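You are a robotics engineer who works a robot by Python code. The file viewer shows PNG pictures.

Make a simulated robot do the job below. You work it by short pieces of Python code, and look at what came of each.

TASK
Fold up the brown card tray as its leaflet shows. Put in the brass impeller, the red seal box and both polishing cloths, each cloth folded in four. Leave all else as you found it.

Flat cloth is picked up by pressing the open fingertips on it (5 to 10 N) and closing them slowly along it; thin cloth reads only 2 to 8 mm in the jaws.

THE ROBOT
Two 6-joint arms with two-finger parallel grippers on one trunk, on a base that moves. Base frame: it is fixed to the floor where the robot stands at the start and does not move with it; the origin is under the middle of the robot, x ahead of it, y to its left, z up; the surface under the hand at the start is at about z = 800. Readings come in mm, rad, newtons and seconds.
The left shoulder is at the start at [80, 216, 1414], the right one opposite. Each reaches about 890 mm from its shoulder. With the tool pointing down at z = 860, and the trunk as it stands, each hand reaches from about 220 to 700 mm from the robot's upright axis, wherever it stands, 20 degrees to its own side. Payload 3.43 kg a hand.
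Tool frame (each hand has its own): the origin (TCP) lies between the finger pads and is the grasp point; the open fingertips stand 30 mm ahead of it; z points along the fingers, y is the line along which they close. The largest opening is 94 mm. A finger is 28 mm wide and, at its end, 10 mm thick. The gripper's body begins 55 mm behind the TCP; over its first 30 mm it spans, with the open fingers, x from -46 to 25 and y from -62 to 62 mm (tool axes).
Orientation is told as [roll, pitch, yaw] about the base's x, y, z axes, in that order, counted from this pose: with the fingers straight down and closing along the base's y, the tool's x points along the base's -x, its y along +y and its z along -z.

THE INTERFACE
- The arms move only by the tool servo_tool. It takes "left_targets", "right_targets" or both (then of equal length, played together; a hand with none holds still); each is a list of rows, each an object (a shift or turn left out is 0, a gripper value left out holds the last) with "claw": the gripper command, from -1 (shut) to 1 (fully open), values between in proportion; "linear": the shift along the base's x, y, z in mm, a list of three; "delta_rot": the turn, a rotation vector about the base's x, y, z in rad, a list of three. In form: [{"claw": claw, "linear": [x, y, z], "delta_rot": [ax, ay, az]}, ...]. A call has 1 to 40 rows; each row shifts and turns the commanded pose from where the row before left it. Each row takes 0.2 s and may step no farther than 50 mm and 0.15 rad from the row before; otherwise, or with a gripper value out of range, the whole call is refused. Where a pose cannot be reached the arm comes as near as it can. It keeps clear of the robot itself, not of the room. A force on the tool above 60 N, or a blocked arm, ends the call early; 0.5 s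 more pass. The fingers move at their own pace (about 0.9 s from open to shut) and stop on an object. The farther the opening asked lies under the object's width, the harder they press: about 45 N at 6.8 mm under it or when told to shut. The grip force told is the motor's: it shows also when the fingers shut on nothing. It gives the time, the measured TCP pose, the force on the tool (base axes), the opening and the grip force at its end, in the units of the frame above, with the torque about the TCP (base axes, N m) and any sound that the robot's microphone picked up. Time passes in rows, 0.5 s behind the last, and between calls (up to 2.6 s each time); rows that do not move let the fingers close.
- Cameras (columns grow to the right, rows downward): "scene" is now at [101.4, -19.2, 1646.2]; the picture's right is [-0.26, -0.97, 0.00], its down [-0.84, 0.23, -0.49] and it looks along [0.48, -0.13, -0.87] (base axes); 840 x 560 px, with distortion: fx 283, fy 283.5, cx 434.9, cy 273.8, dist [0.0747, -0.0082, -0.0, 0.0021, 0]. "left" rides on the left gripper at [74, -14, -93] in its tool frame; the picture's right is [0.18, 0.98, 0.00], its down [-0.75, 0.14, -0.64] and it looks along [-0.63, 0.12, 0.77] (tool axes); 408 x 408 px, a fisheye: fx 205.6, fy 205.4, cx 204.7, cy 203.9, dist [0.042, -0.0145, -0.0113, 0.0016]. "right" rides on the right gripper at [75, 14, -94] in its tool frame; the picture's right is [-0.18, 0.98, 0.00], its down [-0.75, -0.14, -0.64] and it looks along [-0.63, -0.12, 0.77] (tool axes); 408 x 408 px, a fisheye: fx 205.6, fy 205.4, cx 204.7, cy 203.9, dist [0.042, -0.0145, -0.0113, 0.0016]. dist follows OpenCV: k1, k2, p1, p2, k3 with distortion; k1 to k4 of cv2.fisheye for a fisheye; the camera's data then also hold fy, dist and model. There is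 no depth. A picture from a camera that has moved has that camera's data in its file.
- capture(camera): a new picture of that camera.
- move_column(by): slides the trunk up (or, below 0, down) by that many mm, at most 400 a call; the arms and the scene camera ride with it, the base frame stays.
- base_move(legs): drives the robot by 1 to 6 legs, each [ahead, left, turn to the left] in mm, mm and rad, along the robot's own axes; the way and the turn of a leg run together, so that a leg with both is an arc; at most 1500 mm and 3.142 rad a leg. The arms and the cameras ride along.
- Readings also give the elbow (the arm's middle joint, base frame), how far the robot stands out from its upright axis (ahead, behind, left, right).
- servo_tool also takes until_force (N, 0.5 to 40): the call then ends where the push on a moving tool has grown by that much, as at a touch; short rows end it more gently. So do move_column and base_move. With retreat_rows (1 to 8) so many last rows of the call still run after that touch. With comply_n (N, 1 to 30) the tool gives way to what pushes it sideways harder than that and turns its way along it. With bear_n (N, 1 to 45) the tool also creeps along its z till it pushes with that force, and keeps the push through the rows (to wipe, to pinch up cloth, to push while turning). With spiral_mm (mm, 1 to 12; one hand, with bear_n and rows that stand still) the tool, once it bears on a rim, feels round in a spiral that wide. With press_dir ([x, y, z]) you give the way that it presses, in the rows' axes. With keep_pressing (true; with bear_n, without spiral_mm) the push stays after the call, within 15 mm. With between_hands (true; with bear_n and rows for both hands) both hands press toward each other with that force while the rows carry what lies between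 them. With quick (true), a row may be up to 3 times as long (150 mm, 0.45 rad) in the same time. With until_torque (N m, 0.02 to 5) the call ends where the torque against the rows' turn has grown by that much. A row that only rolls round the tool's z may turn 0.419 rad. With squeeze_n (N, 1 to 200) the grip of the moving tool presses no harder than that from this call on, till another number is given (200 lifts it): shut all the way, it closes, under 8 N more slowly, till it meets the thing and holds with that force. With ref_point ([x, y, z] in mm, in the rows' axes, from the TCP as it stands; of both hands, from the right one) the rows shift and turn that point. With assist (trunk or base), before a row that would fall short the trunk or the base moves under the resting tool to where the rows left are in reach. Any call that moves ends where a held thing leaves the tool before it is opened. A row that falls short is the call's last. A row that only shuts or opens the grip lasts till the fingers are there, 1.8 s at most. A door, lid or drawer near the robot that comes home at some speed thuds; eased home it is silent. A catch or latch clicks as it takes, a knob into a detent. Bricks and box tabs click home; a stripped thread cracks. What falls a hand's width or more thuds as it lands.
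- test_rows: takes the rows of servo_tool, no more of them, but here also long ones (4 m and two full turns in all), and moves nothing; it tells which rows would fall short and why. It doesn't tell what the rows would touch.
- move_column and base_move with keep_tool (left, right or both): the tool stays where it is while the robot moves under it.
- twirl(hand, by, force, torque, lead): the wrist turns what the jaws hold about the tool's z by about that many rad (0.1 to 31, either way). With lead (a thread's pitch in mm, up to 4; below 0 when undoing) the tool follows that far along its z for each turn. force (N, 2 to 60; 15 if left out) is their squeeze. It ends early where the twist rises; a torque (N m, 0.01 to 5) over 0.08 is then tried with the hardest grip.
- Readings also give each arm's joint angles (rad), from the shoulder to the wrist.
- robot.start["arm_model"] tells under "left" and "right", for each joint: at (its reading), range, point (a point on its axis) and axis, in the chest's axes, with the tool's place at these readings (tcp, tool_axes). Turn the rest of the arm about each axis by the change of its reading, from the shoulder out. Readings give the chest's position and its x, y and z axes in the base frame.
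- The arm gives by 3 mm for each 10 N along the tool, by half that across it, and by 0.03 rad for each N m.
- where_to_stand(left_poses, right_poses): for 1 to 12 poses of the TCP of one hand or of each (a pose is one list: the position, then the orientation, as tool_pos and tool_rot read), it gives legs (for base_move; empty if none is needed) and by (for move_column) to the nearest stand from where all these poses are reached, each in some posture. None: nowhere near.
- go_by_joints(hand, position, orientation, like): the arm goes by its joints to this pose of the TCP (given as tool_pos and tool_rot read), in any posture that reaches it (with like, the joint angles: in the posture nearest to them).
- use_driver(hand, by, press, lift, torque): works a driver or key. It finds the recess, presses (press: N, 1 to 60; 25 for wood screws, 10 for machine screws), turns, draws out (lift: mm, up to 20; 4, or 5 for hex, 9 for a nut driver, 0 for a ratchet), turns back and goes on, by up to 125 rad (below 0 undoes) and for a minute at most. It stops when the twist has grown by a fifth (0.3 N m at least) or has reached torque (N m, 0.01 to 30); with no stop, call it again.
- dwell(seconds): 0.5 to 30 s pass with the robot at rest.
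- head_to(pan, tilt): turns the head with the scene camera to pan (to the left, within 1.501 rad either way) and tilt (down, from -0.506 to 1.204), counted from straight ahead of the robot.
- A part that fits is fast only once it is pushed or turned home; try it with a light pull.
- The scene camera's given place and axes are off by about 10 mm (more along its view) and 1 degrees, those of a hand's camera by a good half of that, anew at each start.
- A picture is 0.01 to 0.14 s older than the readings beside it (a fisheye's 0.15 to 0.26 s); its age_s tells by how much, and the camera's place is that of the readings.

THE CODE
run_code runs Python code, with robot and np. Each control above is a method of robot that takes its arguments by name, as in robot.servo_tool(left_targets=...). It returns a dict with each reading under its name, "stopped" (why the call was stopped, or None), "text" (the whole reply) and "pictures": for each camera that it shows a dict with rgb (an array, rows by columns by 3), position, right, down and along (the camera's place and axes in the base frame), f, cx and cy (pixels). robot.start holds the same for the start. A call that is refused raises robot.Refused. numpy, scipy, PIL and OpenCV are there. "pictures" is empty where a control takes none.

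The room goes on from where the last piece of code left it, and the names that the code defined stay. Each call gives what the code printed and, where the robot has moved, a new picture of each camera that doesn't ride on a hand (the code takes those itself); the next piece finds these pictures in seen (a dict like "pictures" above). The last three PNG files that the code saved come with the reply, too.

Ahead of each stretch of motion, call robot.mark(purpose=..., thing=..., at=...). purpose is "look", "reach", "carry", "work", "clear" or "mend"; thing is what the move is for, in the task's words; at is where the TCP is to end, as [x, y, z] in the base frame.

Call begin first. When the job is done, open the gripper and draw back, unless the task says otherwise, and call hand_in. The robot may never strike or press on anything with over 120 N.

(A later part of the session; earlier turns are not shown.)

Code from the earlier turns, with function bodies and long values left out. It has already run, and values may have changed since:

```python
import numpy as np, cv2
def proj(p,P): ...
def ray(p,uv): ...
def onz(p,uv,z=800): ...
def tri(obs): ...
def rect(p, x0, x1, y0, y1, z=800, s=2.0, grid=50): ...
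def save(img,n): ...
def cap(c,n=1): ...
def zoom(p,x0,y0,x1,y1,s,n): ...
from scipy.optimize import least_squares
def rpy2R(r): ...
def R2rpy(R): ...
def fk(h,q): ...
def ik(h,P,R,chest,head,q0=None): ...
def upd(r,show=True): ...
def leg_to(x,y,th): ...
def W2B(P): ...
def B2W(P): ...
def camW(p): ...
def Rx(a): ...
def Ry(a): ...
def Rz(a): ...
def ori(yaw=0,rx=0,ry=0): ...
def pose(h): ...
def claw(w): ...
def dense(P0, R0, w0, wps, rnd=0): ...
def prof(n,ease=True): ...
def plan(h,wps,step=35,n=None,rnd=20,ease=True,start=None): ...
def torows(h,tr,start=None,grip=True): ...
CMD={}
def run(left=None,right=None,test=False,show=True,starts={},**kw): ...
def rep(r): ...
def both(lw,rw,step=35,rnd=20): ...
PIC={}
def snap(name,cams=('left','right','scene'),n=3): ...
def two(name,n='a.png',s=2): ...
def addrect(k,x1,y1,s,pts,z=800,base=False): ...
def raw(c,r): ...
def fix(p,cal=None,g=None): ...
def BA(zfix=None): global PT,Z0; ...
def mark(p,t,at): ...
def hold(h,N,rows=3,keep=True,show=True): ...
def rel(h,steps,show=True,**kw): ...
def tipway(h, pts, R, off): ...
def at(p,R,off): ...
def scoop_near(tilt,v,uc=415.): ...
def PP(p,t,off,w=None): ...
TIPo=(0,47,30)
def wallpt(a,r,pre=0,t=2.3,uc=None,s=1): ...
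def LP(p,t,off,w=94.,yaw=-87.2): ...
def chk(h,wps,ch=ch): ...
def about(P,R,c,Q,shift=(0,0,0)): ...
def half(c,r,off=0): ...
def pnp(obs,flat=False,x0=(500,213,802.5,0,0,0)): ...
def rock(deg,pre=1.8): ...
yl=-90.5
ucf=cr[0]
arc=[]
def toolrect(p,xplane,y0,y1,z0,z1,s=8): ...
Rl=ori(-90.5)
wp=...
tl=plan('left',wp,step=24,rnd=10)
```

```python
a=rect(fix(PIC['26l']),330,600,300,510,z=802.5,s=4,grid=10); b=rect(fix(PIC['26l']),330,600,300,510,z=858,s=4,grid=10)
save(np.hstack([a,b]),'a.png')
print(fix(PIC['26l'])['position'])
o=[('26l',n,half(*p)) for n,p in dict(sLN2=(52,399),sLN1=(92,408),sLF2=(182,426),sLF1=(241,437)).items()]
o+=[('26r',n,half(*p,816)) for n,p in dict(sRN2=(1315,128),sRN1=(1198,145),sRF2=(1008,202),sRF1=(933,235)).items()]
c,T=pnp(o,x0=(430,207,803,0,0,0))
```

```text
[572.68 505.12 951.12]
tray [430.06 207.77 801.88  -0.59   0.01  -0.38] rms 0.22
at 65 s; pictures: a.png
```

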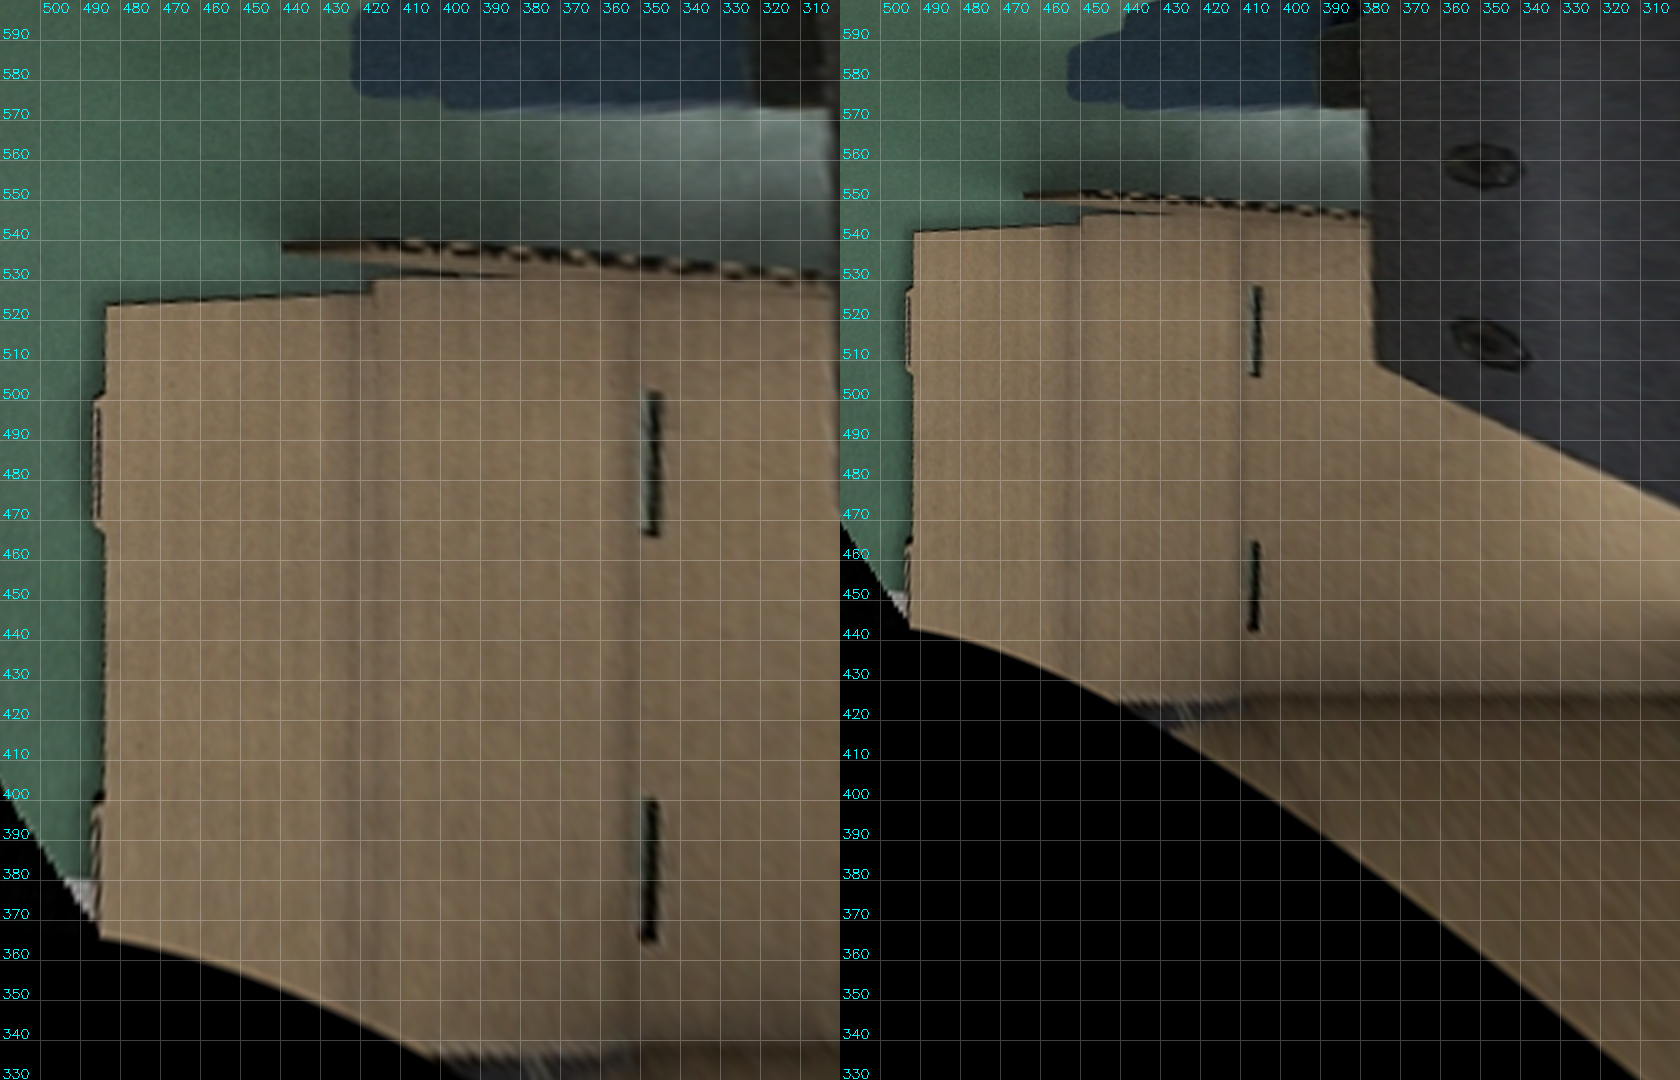

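```python
TC=np.array([430.,207.7,802.5]); TY=-0.55
def tw(p): return TC+Rz(TY)@np.array(p,float)
def earpos(sa,sb,lam,psi,r,ztip,gap=0):
    # TCP of the closed, upright gripper (closing along a) touching the ear's outer face
    l=np.radians(lam);p=np.radians(psi)
    H=np.array([sa*98.3,sb*141.4,0]); hd=np.array([sa*np.sin(l),0,np.cos(l)]); nw=np.array([sa*np.cos(l),0,-np.sin(l)]); b=np.array([0,sb,0.])
    d=np.cos(p)*b-np.sin(p)*nw; n=np.cos(p)*nw+np.sin(p)*b
    h0=ztip-802.5; pts=[]
    for h in np.arange(h0,h0+75,2.):
        w=10.5 if h-h0<28 else 14.5
        pts+=[(i*w,j*14,h) for i in (-1,1) for j in (-1,1)]
    pts=np.array(pts); nh=n*[1,1,0]; nh/=np.linalg.norm(nh)
    P=(H+d*r+hd*20)*[1,1,0]
    for it in range(4):
        X=P+pts-H; ok=(X@hd>0)&(X@hd<57)
        s=(X@n)[ok].min(); P=P+nh*(1.3+gap-s)/(n@nh)
    return tw(P)*[1,1,0]+[0,0,ztip+30]
def eararc(sa,sb,lam,psis,R,r=60,z0=816,z1=812,gap=0):
    return [(earpos(sa,sb,lam,p,r,np.interp(p,[90,150],[z0,z1]),gap),R,0.) for p in psis]
Rl=ori(-90.5)
far=eararc(1,1,15,[-2,16,36,56,76,96,116,134,150,160,164,164],Rl)
back=eararc(1,1,15,[152,132,110,88,68],Rl)
mid=plan('left',[((415,438,848),Rl,0),((325,468,848),Rl,0),((280,450,848),Rl,0),(earpos(-1,1,10,-22,60,816,5),Rl,0)],step=38,rnd=25,start=back[-1],ease=False)
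near=eararc(-1,1,10,[-5,15,36,56,76,96,116,134,150,160,164,164],Rl)
back2=eararc(-1,1,10,[152,132,110,88,68],Rl)
print(np.array([a[0] for a in far+back+mid+near]))
print(run(left=(far+back+mid+near)[:40],test=True))
chk('left',mid+near[:4])
```

```text
[[563.04 406.87 846.  ]
 [546.26 413.62 846.  ]
 [524.44 414.08 846.  ]
 [501.74 404.11 846.  ]
 [483.79 383.29 846.  ]
 [475.59 359.19 845.6 ]
 [473.86 341.09 844.27]
 [477.89 323.05 843.07]
 [486.94 307.66 842.  ]
 [495.92 299.11 842.  ]
 [500.13 296.17 842.  ]
 [500.13 296.17 842.  ]
 [488.55 305.84 842.  ]
 [477.12 325.08 843.2 ]
 [473.75 346.96 844.67]
 [477.63 366.88 846.  ]
 [490.06 392.9  846.  ]
 [459.38 411.33 846.82]
 [428.7  429.75 847.63]
 [396.21 444.26 848.  ]
 [362.25 455.58 848.  ]
 [328.33 465.37 848.  ]
 [295.05 455.94 848.  ]
 [279.85 430.33 847.29]
 [279.56 394.57 846.  ]
 [301.99 408.07 846.  ]
 [321.42 414.66 846.  ]
 [343.73 414.13 846.  ]
 [365.47 403.79 846.  ]
 [382.49 383.44 846.  ]
 [390.16 359.74 845.6 ]
 [391.18 341.02 844.27]
 [386.11 322.85 843.07]
 [375.81 307.68 842.  ]
 [366.48 299.67 842.  ]
 [362.2  296.98 842.  ]
 [362.2  296.98 842.  ]]
left hand would fall short: row 22, 23 (row 22: the arm would meet the robot's body; short by 9.0 mm and 0.0 rad; another posture of the arm reaches the last pose; with assist the robot looks for a place from which the rows are in reach)
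[459. 411. 847.] [-0.06 -0.28  0.    1.95 -0.   -1.67 -1.52] 0.0
[429. 430. 848.] [ 0.01 -0.37  0.    2.02 -0.   -1.66 -1.59] 0.0
[396. 444. 848.] [ 0.09 -0.46  0.    2.08 -0.   -1.62 -1.67] 0.0
[362. 456. 848.] [ 0.18 -0.55  0.    2.13 -0.   -1.58 -1.76] 0.0
[328. 465. 848.] [ 0.3  -0.64  0.    2.17 -0.   -1.53 -1.88] 0.0
[295. 456. 848.] [ 0.31 -0.74  0.    2.21 -0.   -1.47 -1.89] 0.0
[280. 430. 847.] [ 0.04 -0.8   0.    2.22 -0.   -1.43 -1.62] 0.0
[280. 395. 846.] [-0.41 -0.78  0.    2.21 -0.   -1.44 -1.17] 0.0
[302. 408. 846.] [-0.19 -0.73  0.    2.2  -0.   -1.47 -1.39] 0.0
[321. 415. 846.] [-0.11 -0.67  0.    2.18 -0.   -1.51 -1.47] 0.0
[344. 414. 846.] [-0.09 -0.61  0.    2.15 -0.   -1.55 -1.49] 0.0
[365. 404. 846.] [-0.14 -0.54  0.    2.12 -0.   -1.58 -1.44] 0.0
at 65 s; pictures: scene
```

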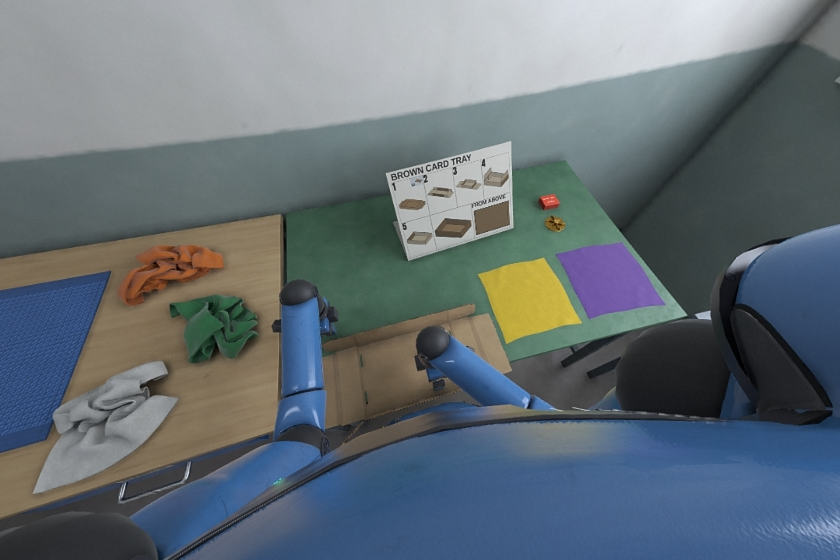

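```python
mark('work','brown card tray',far[-1][0])
run(left=far); snap('27',('left',),n=1)
run(left=back,starts={'left':CMD['left']})
snap('28',n=2)
im=np.hstack([PIC['27l']['rgb'],PIC['28l']['rgb']]); save(cv2.resize(im,None,fx=2,fy=2,interpolation=cv2.INTER_CUBIC),'a.png')
```

```text
t 68.1 stopped: None | right_still pressing with: 40 / left joints allow a turn about the tool's z of: [1.745, -4.189]
   left [499.8 295.9 841.4] yaw,ry,rx [-90.4   0.1   0. ] F [-1.   1.8 -0.6] T [-0.13 -0.22  0.23] w 0.0 34.5
   right [400.6 148.6 833.1] yaw,ry,rx [89.2  0.5  0. ] F [-10.1  -5.7  40.1] T [ 0.29 -1.76 -0.01] w 93.0 0.1
t 69.6 stopped: None | right_still pressing with: 40 / left joints allow a turn about the tool's z of: [1.396, -4.363]
   left [490.  392.8 845.6] yaw,ry,rx [-90.4   0.1   0. ] F [-0.6 -0.9 -0.4] T [ 0.08 -0.12  0.17] w 0.0 34.5
   right [400.6 148.6 833.1] yaw,ry,rx [89.2  0.5  0. ] F [-9.9 -5.3 40. ] T [ 0.29 -1.77 -0.02] w 93.0 0.1
at 70 s; pictures: scene, a.png
```

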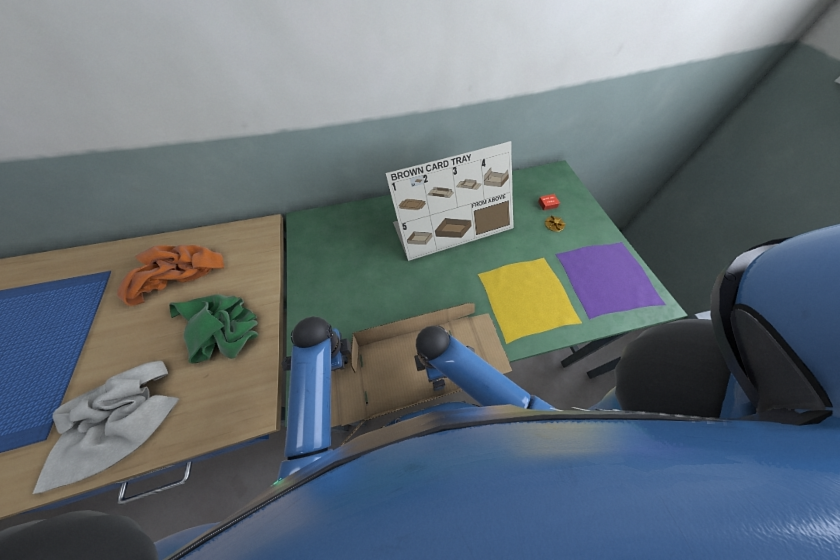

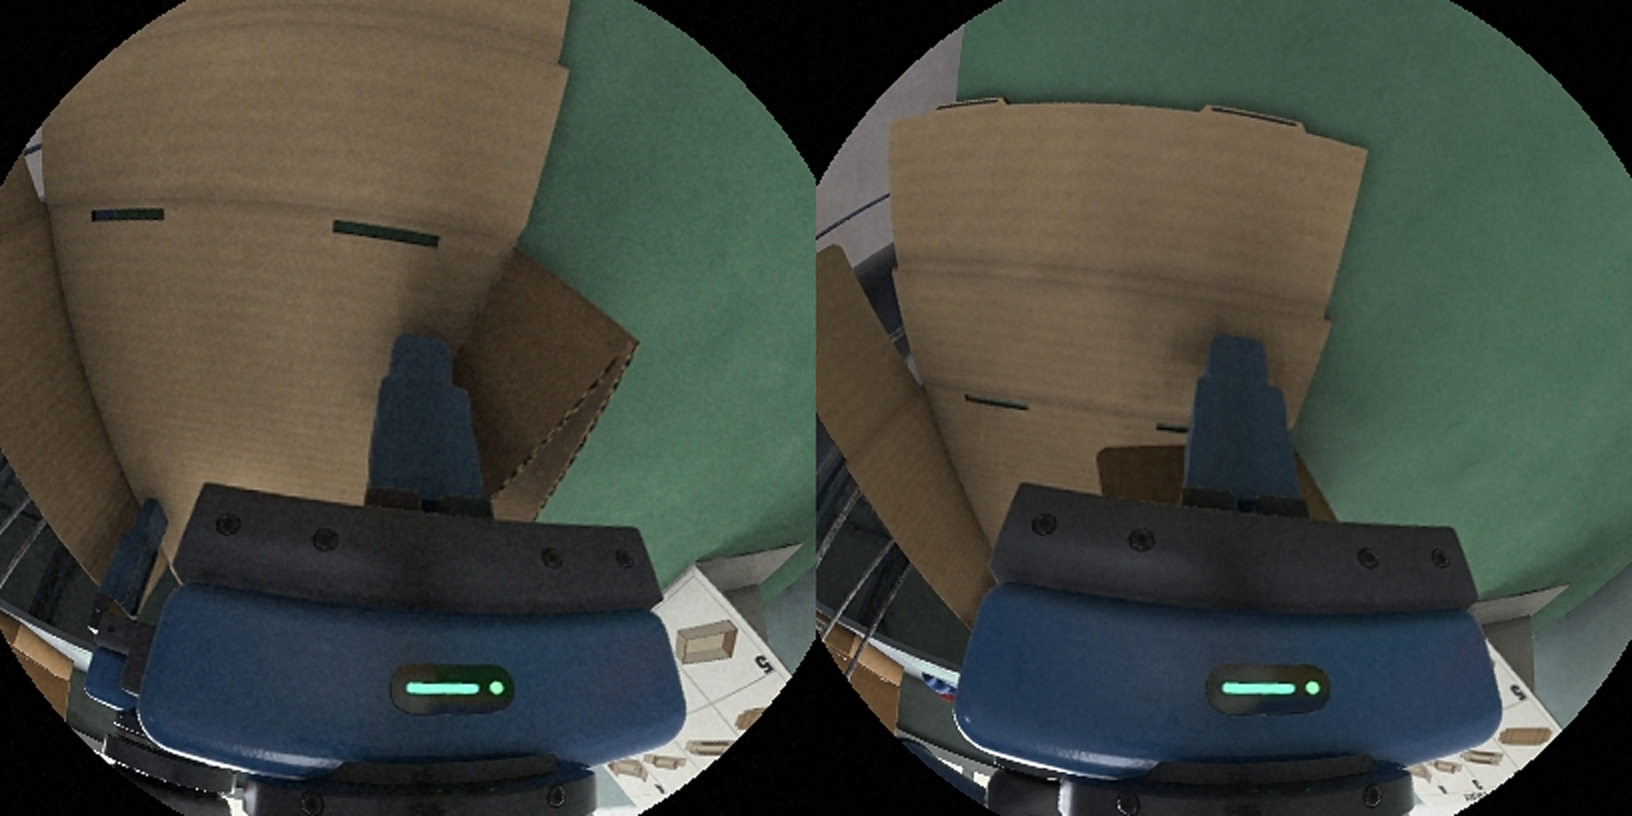

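```python
zoom(PIC['28s'],320,290,480,420,8,'a.png')
def earfit(obs,sa,sb,x0=(15,90)):
    # obs: (pic, (r,h) on the ear, pixel)
    def pt(x,r,h):
        l,p=np.radians(x); H=np.array([sa*98.3,sb*141.4,-1.]); hd=np.array([sa*np.sin(l),0,np.cos(l)]); nw=np.array([sa*np.cos(l),0,-np.sin(l)]); b=np.array([0,sb,0.])
        return tw(H+hd*h+r*(np.cos(p)*b-np.sin(p)*nw))
    s=least_squares(lambda x:np.concatenate([proj(fix(PIC[k]),pt(x,*rh))[0]-uv for k,rh,uv in obs]),x0); print('lean,ear',s.x,'rms',np.sqrt(np.mean(s.fun**2)).round(2),'tip',pt(s.x,92,2)); return s.x
earfit([('28l',(92,2),half(1096,449,816))],1,1)
```

```text
lean,ear [13.39 90.55] rms 2.2 tip [440.62 348.12 824.76]
at 70 s; pictures: a.png
```

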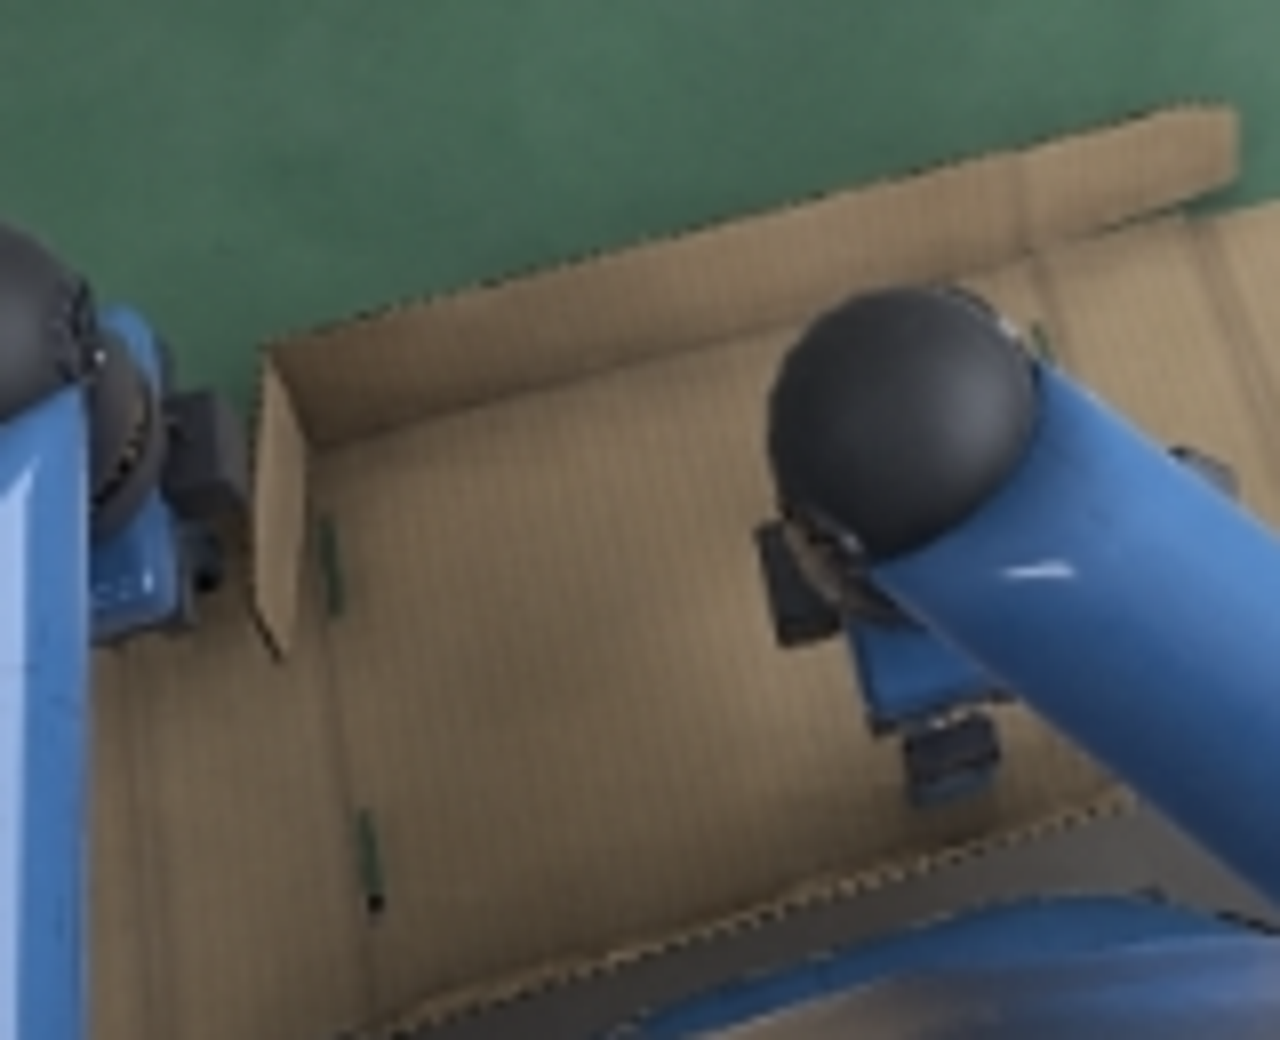

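```python
p0=earpos(-1,1,10,-22,60,816,7)
mid=plan('left',[((420,398,875),Rl,0),((350,398,906),Rl,0),((284,394,906),Rl,0),((p0[0],p0[1],875),Rl,0),(p0,Rl,0)],step=38,rnd=14,start=CMD['left'])
near=eararc(-1,1,10,[-8,14,36,56,76,96,116,134,150,160,163.5,163.5,163.5],Rl)
back2=eararc(-1,1,10,[152,132,110,88,66],Rl)
tl=mid+near+back2
t=run(left=tl,starts={'left':CMD['left']},test=True); print(len(tl),t)
if 'every' in t:
    mark('work','brown card tray',near[-1][0])
    run(left=tl,starts={'left':CMD['left']})
    snap('29',n=2); two('29'); zoom(PIC['29s'],320,290,480,420,8,'b.png')
```

```text
27 every row is in reach
t 72.4 stopped: stopped in row 12 (right hand): the force on the tool passed its limit at 60 N (the readings are from after the stop); the commanded pose is now the measured one | left joints allow a turn about the tool's z of: [1.571, -4.363] / stops so far: 1, the hardest at 60 N / stopped in row 12 (right hand): the force on the tool passed its limit at 60 N (the readings are from after the stop); the commanded pose is now the measured one
   left [302.  409.2 844. ] yaw,ry,rx [-90.4   1.    0.2] F [-1.5 -0.4 -1. ] T [-0.09 -0.11  0.16] w 0.0 34.7
   right [407.7 150.3 833.6] yaw,ry,rx [88.2 -0.7 -0. ] F [-2.3 -1.1  4.2] T [ 0.51  0.39 -0.07] w 94.0 0.1
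at 73 s; hardest force stop 60 N; pictures: scene, a.png, b.png
```

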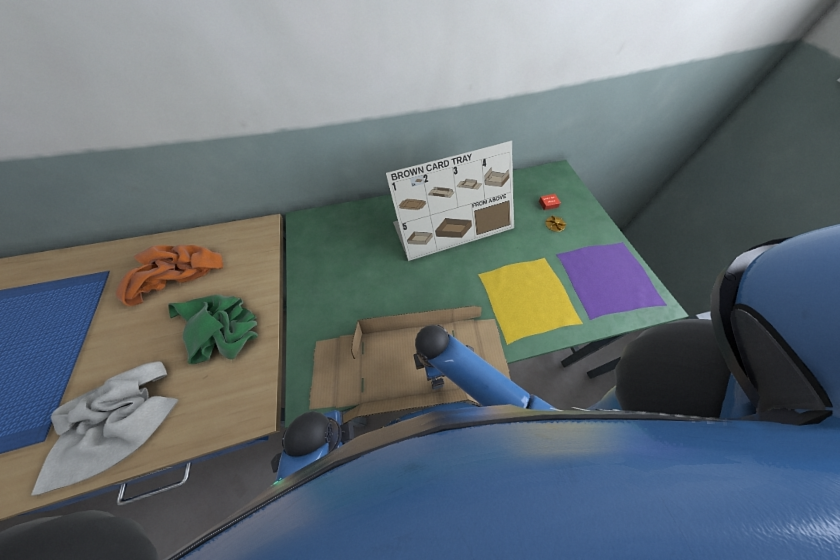

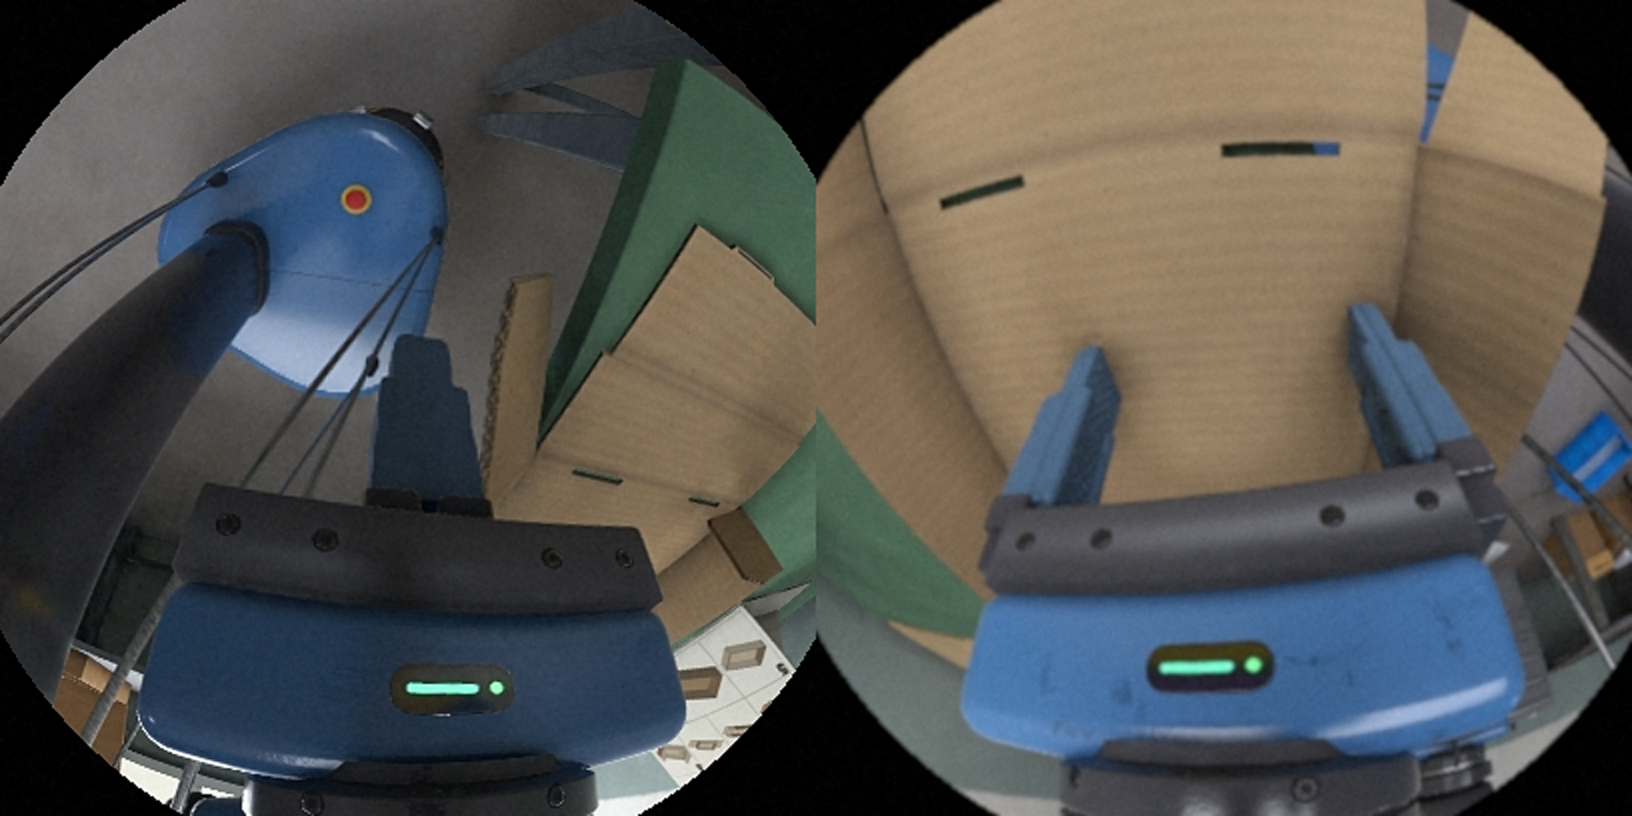

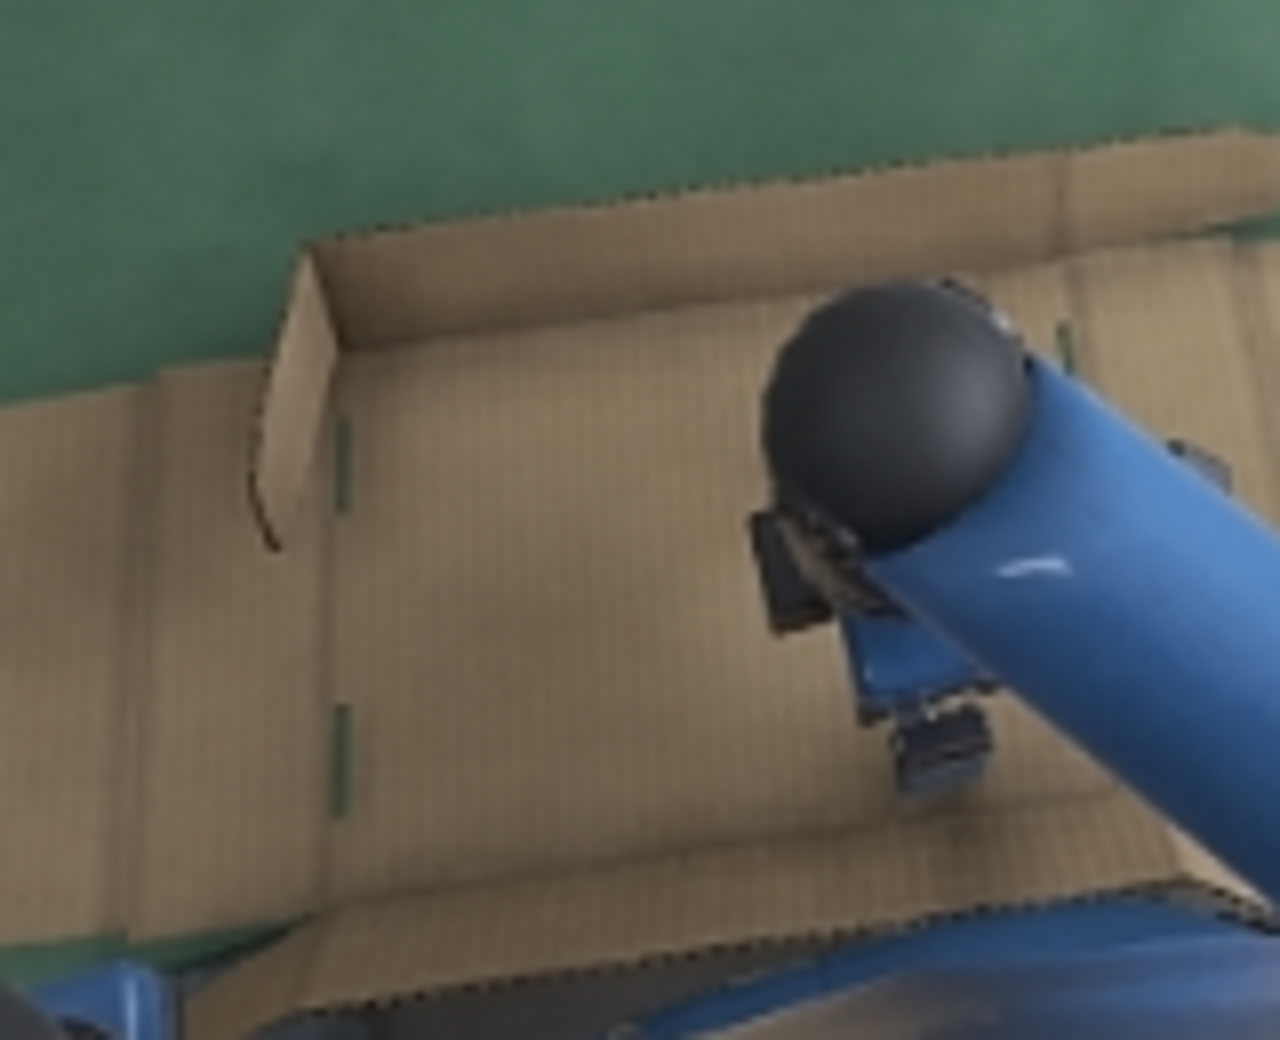

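```python
snap('30',n=4)
o=[('30l',n,half(*p)) for n,p in dict(sLN2=(574,471),sLN1=(622,482),sLF2=(690,499),sLF1=(719,505)).items()]
o+=[('30r',n,half(*p,816)) for n,p in dict(sRN2=(1339,149),sRN1=(1222,150),sRF2=(1023,182),sRF1=(940,204)).items()]
c,T=pnp(o,x0=(440,207,803,-10,0,0))
TC=np.array([c[0],c[1],802.5]); TY=np.degrees(np.arctan2(T[1,0],T[0,0]))
zoom(PIC['30l'],180,100,408,340,5,'a.png')
save(rect(fix(PIC['30s']),250,650,-120,560,z=802.5,s=2.5,grid=50),'b.png')
zoom(PIC['30r'],260,0,408,260,5,'c.png')
```

```text
tray [449.31 206.59 802.96  -8.87   0.04   0.43] rms 0.54
at 73 s; pictures: a.png, b.png, c.png
```

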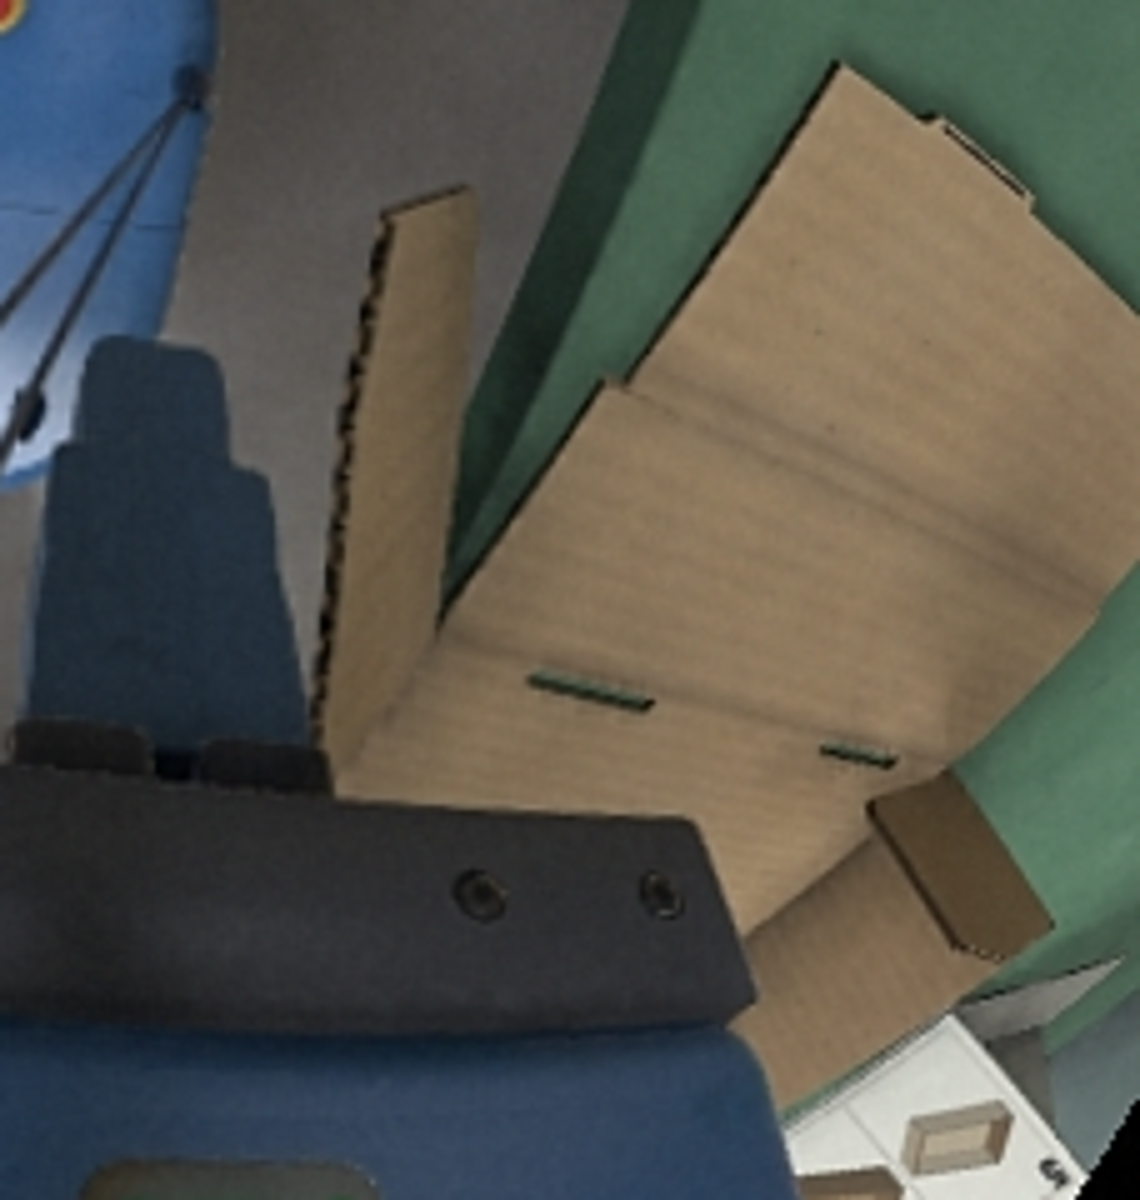

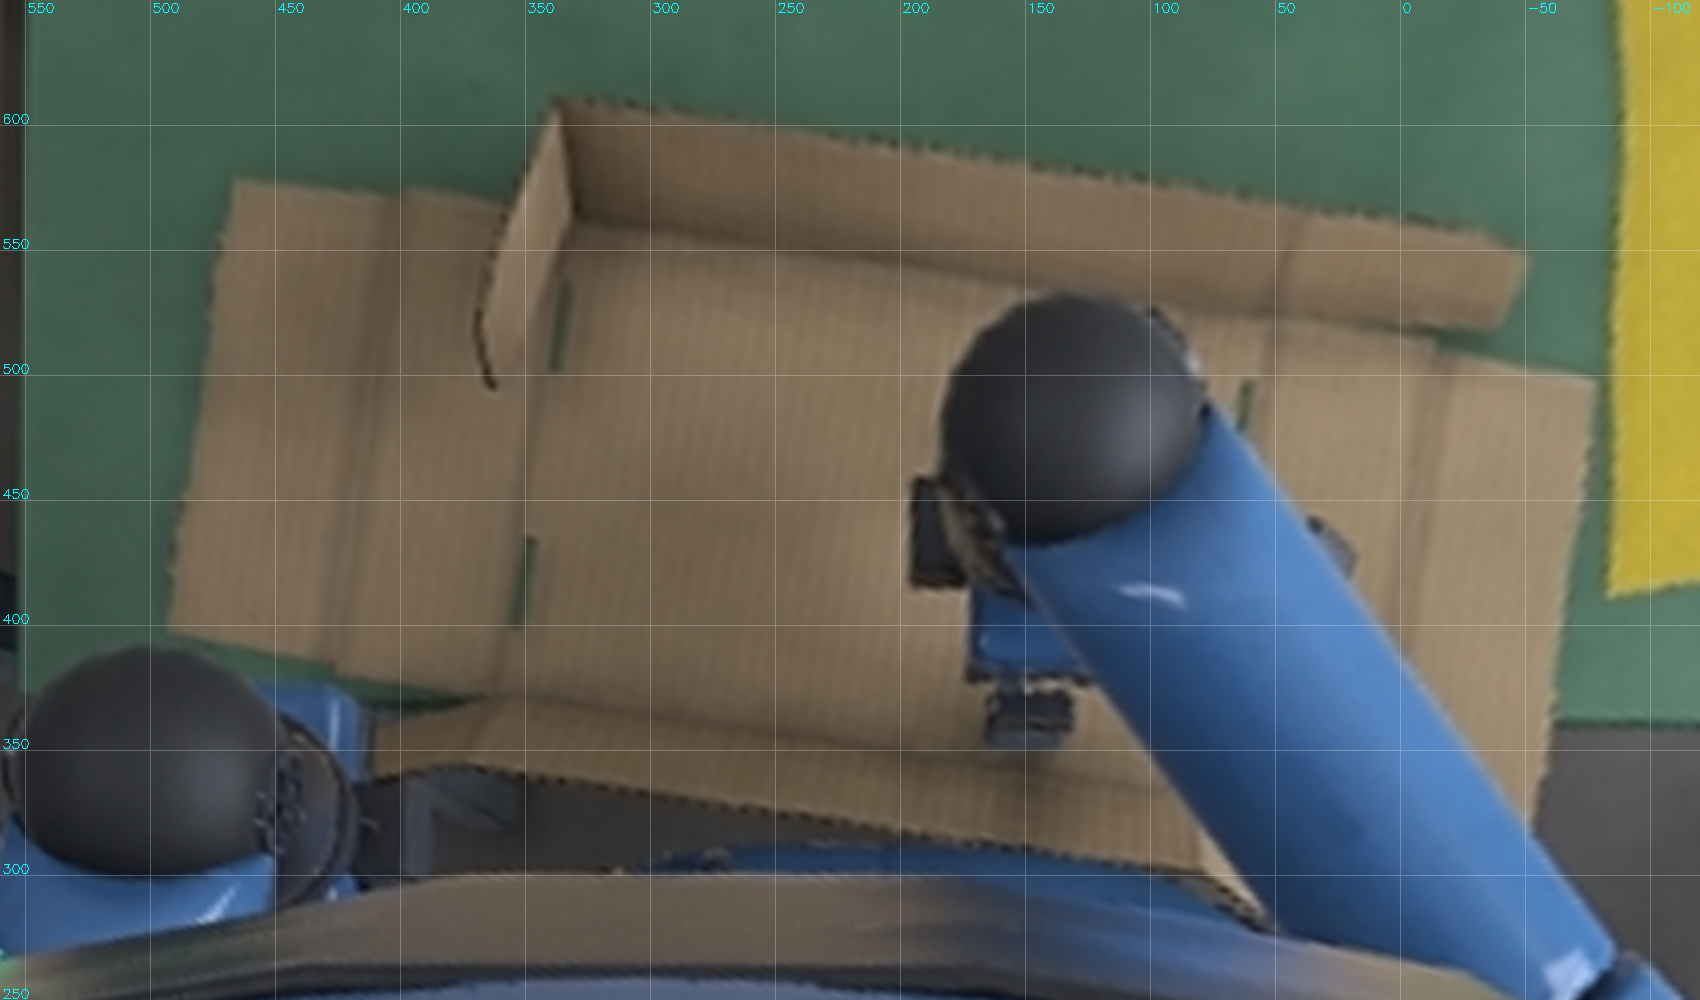

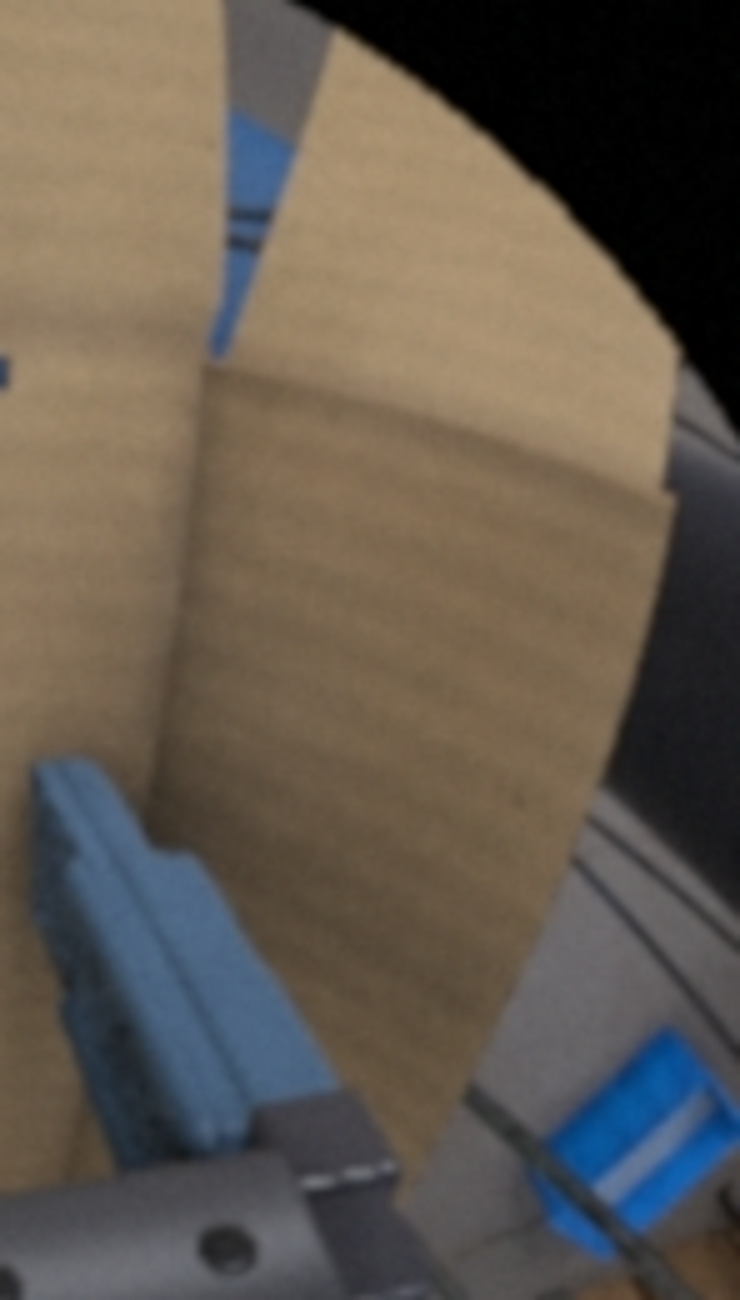

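```python
print('now:',TC,TY)
earfit([('30l',(92,2),np.array([274,137.4])),('30l',(92,45),np.array([256.6,143.2]))],-1,1,(30,-20))
earfit([('30r',(0,62),np.array([395,98.6])),('30r',(37,2),np.array([326.5,6]))],-1,-1,(30,-20))
earfit([('30l',(92,2),np.array([180+866/5,100+803/5])),('30l',(0,62),np.array([180+1053/5,100+925/5]))],1,1)
TCn,TYn=TC.copy(),TY
TC=np.array([430.,207.7,802.5]); TY=-0.55
print('before:')
earfit([('24l',(0,62),half(66,217)),('24l',(66,56),half(40,133))],-1,1,(10,-20))
earfit([('28l',(92,2),half(838,241,816))],-1,1,(10,-20))
print(np.array([a[0] for a in mid]))
TC,TY=TCn,TYn
```

```text
now: [449.31 206.59 802.5 ] -8.86916370703497
lean,ear [ 31.98 -25.73] rms 1.72 tip [352.25 448.73 782.05]
lean,ear [ 28.01 -12.66] rms 11.9 tip [298.03  -3.77 793.8 ]
lean,ear [21.24 83.35] rms 0.84 tip [486.44 354.69 836.47]
before:
lean,ear [ 38.27 -64.48] rms 7.92 tip [267.03 390.32 751.65]
lean,ear [ 11.8  -32.47] rms 0.0 tip [285.06 428.12 793.35]
[[474.61 394.02 852.39]
 [447.15 396.02 863.76]
 [412.87 397.99 878.16]
 [378.82 398.   893.24]
 [344.26 397.63 905.87]
 [307.11 395.4  906.  ]
 [281.18 393.92 892.2 ]
 [277.68 393.81 862.76]
 [277.68 393.81 846.  ]]
at 73 s; pictures: none, as the robot has not moved
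```

```python
P,R=pose('right'); print(Rz(-TY)@(P-TC))
Rr=ori(90+TY); pr=tw((22,-62,0))*[1,1,0]+[0,0,832.3]
tr=plan('right',[(P+[4,0,7],R,94.),(pr+[-4,0,8],Rr,94.),(pr,Rr,94.)],n=4,rnd=3)
Rl=ori(-90+TY)
def TL(a,b,z,off=(0,10.5,30),w=0.): return (at(tw((a,b,0))*[1,1,0]+[0,0,z],Rl,off),Rl,w)
tl=plan('left',[TL(-165,150,830),TL(-148,92,843)],n=4,rnd=8)
print(np.array([t[0] for t in tl]))
print(run(left=tl,right=tr,test=True))
arc=[TL(-128,90,849),TL(-113,90,853)]
for a,pre in ((95,1.5),(112,2),(128,2.5),(141,3),(148,3),(150,3),(150,3),(150,3)):
    u,z=wallpt(a,51,pre,uc=-97.2); arc.append(TL(u,90,z))
print(run(left=tl+arc,test=True))
```

```text
[-32.4  -62.05  31.1 ]
[[300.88 399.05 849.93]
 [300.13 373.5  861.81]
 [304.79 337.93 869.53]
 [306.89 321.92 873.  ]]
every row is in reach
every row is in reach
at 73 s; pictures: scene
```

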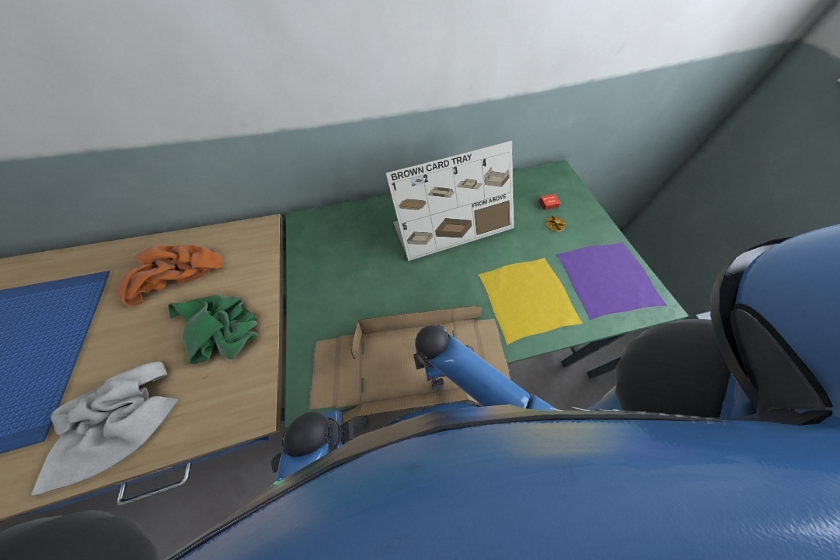

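```python
pr=tw((26,-62,0))*[1,1,0]+[0,0,832.3]
tr=plan('right',[(P+[4,0,7],R,94.),(pr+[-4,0,8],Rr,94.),(pr,Rr,94.)],n=4,rnd=3)
mark('mend','brown card tray',pr)
run(left=tl,right=tr,show=False)
hold('right',34,rows=3)
mark('mend','brown card tray',arc[-1][0])
run(left=arc,starts={'left':CMD['left']}); print(arc[-1][0])
snap('31',n=1); two('31')
```

```text
t 75.4 stopped: None | left_mean force: [0.65, 0.72, -0.53] / right_mean force: [-4.38, -0.84, 24.9] / right_still pressing with: 34 / right joints allow a turn about the tool's z of: [3.84, -2.094] / stops so far: 1, the hardest at 60 N
   left [304.2 321.2 874.6] yaw,ry,rx [-98.6  -0.1   0.2] F [ 0.7  1.  -0.6] T [-0.21  0.02  0.2 ] w 0.0 34.9
   right [465.8 140.6 832.9] yaw,ry,rx [81.2  0.  -0. ] F [-4.9 -2.4 33.4] T [ 0.11 -0.03  0.09] w 93.7 0.0
t 77.5 stopped: None | left_mean force: [-0.31, 1.44, 8.27] / right_mean force: [-4.79, -0.64, 32.71] / right_still pressing with: 34 / left joints allow a turn about the tool's z of: [1.745, -4.189] / stops so far: 1, the hardest at 60 N
   left [399.3 304.8 861.8] yaw,ry,rx [-98.5  -0.3   0.2] F [-0.8  1.3  8.2] T [ 0.07 -0.22  0.33] w 0.0 34.5
   right [465.8 140.6 832.9] yaw,ry,rx [81.2  0.  -0. ] F [-4.4 -2.2 32.7] T [ 0.12 -0.03  0.09] w 93.7 0.1
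[400.76 305.25 857.19]
at 78 s; pictures: scene, a.png
```

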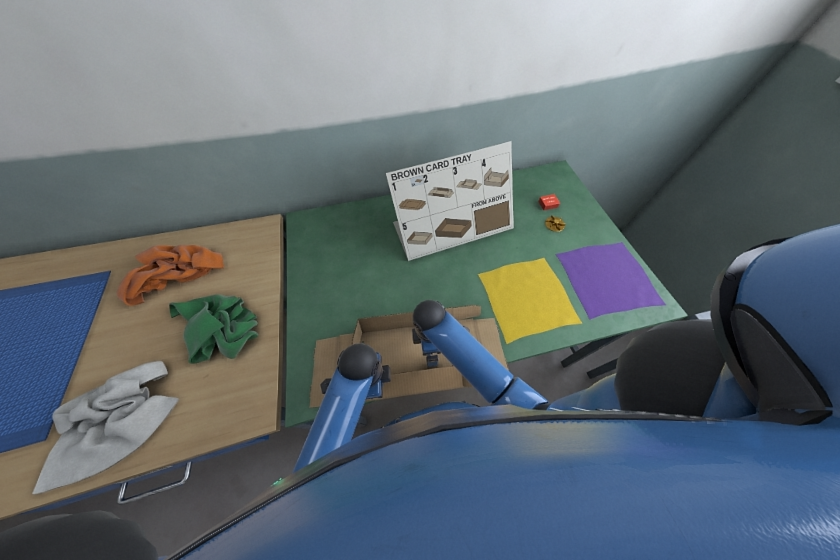

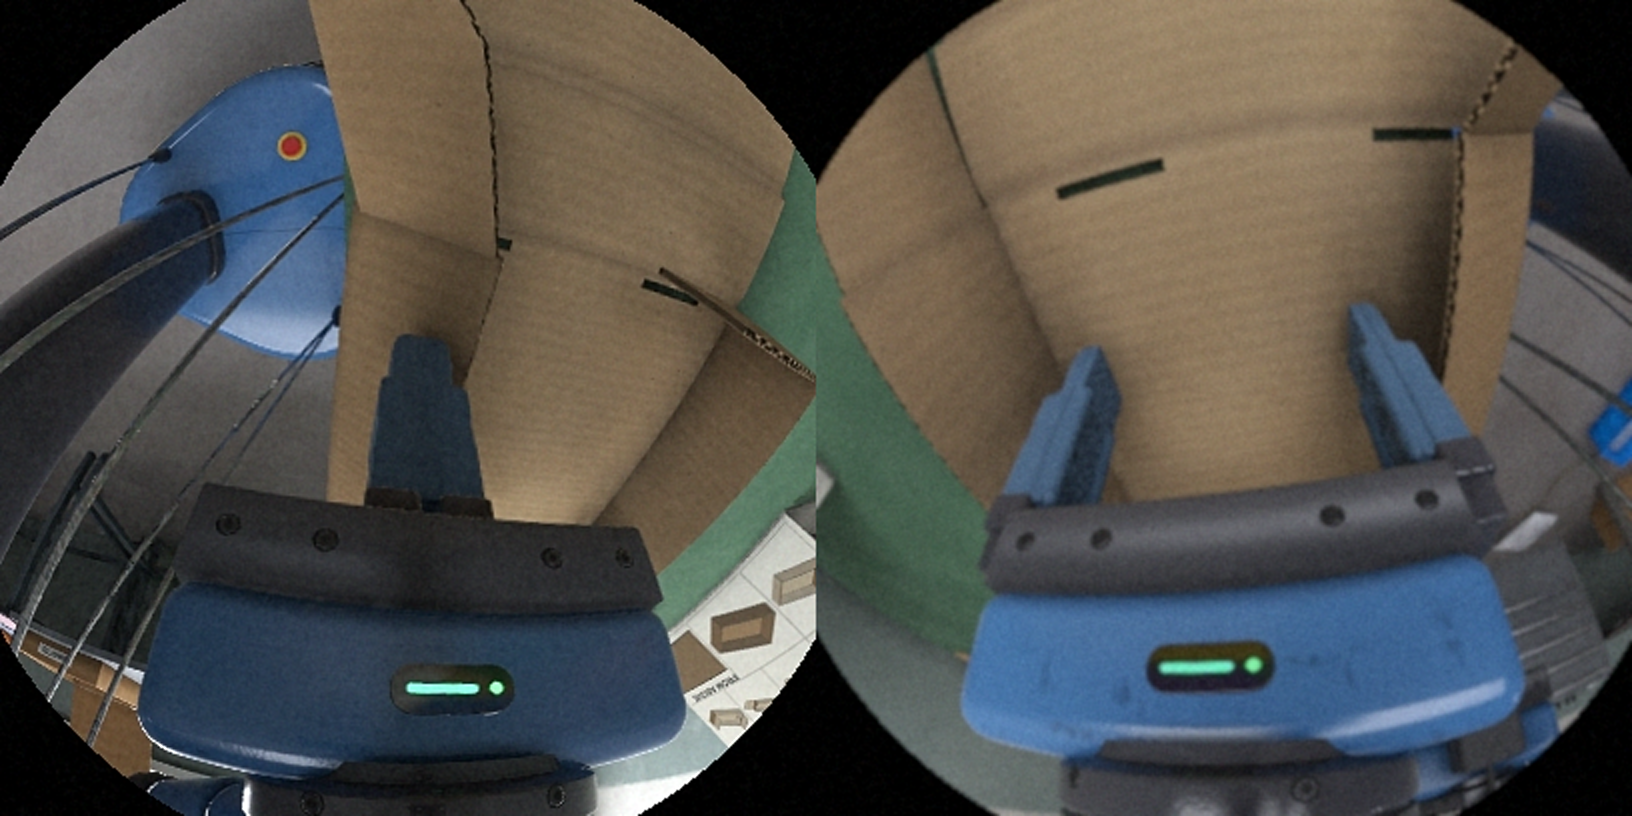

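```python
arc=[]
for a in (132,112,92):
    u,z=wallpt(a,51,0,uc=-97.2); arc.append(TL(u,92,z))
arc+=[TL(-118,100,850),TL(-136,110,838),TL(-146,120,822)]
mark('reach','brown card tray',arc[-1][0])
run(left=arc,starts={'left':CMD['left']}); print(arc[-1][0])
snap('32',n=3); two('32')
```

```text
t 79.8 stopped: None | right_still pressing with: 34 / left joints allow a turn about the tool's z of: [1.745, -1.571] / stops so far: 1, the hardest at 60 N
   left [310.9 348.8 854.3] yaw,ry,rx [-98.6  -0.1   0.2] F [-1.2 -0.2  0.1] T [-0.03 -0.19  0.13] w 0.0 35.1
   right [465.9 140.7 832.9] yaw,ry,rx [81.2  0.  -0. ] F [-4.8 -2.  32.4] T [ 0.14 -0.04  0.09] w 93.7 0.0
[313.18 349.28 852.  ]
at 80 s; pictures: scene, a.png
```

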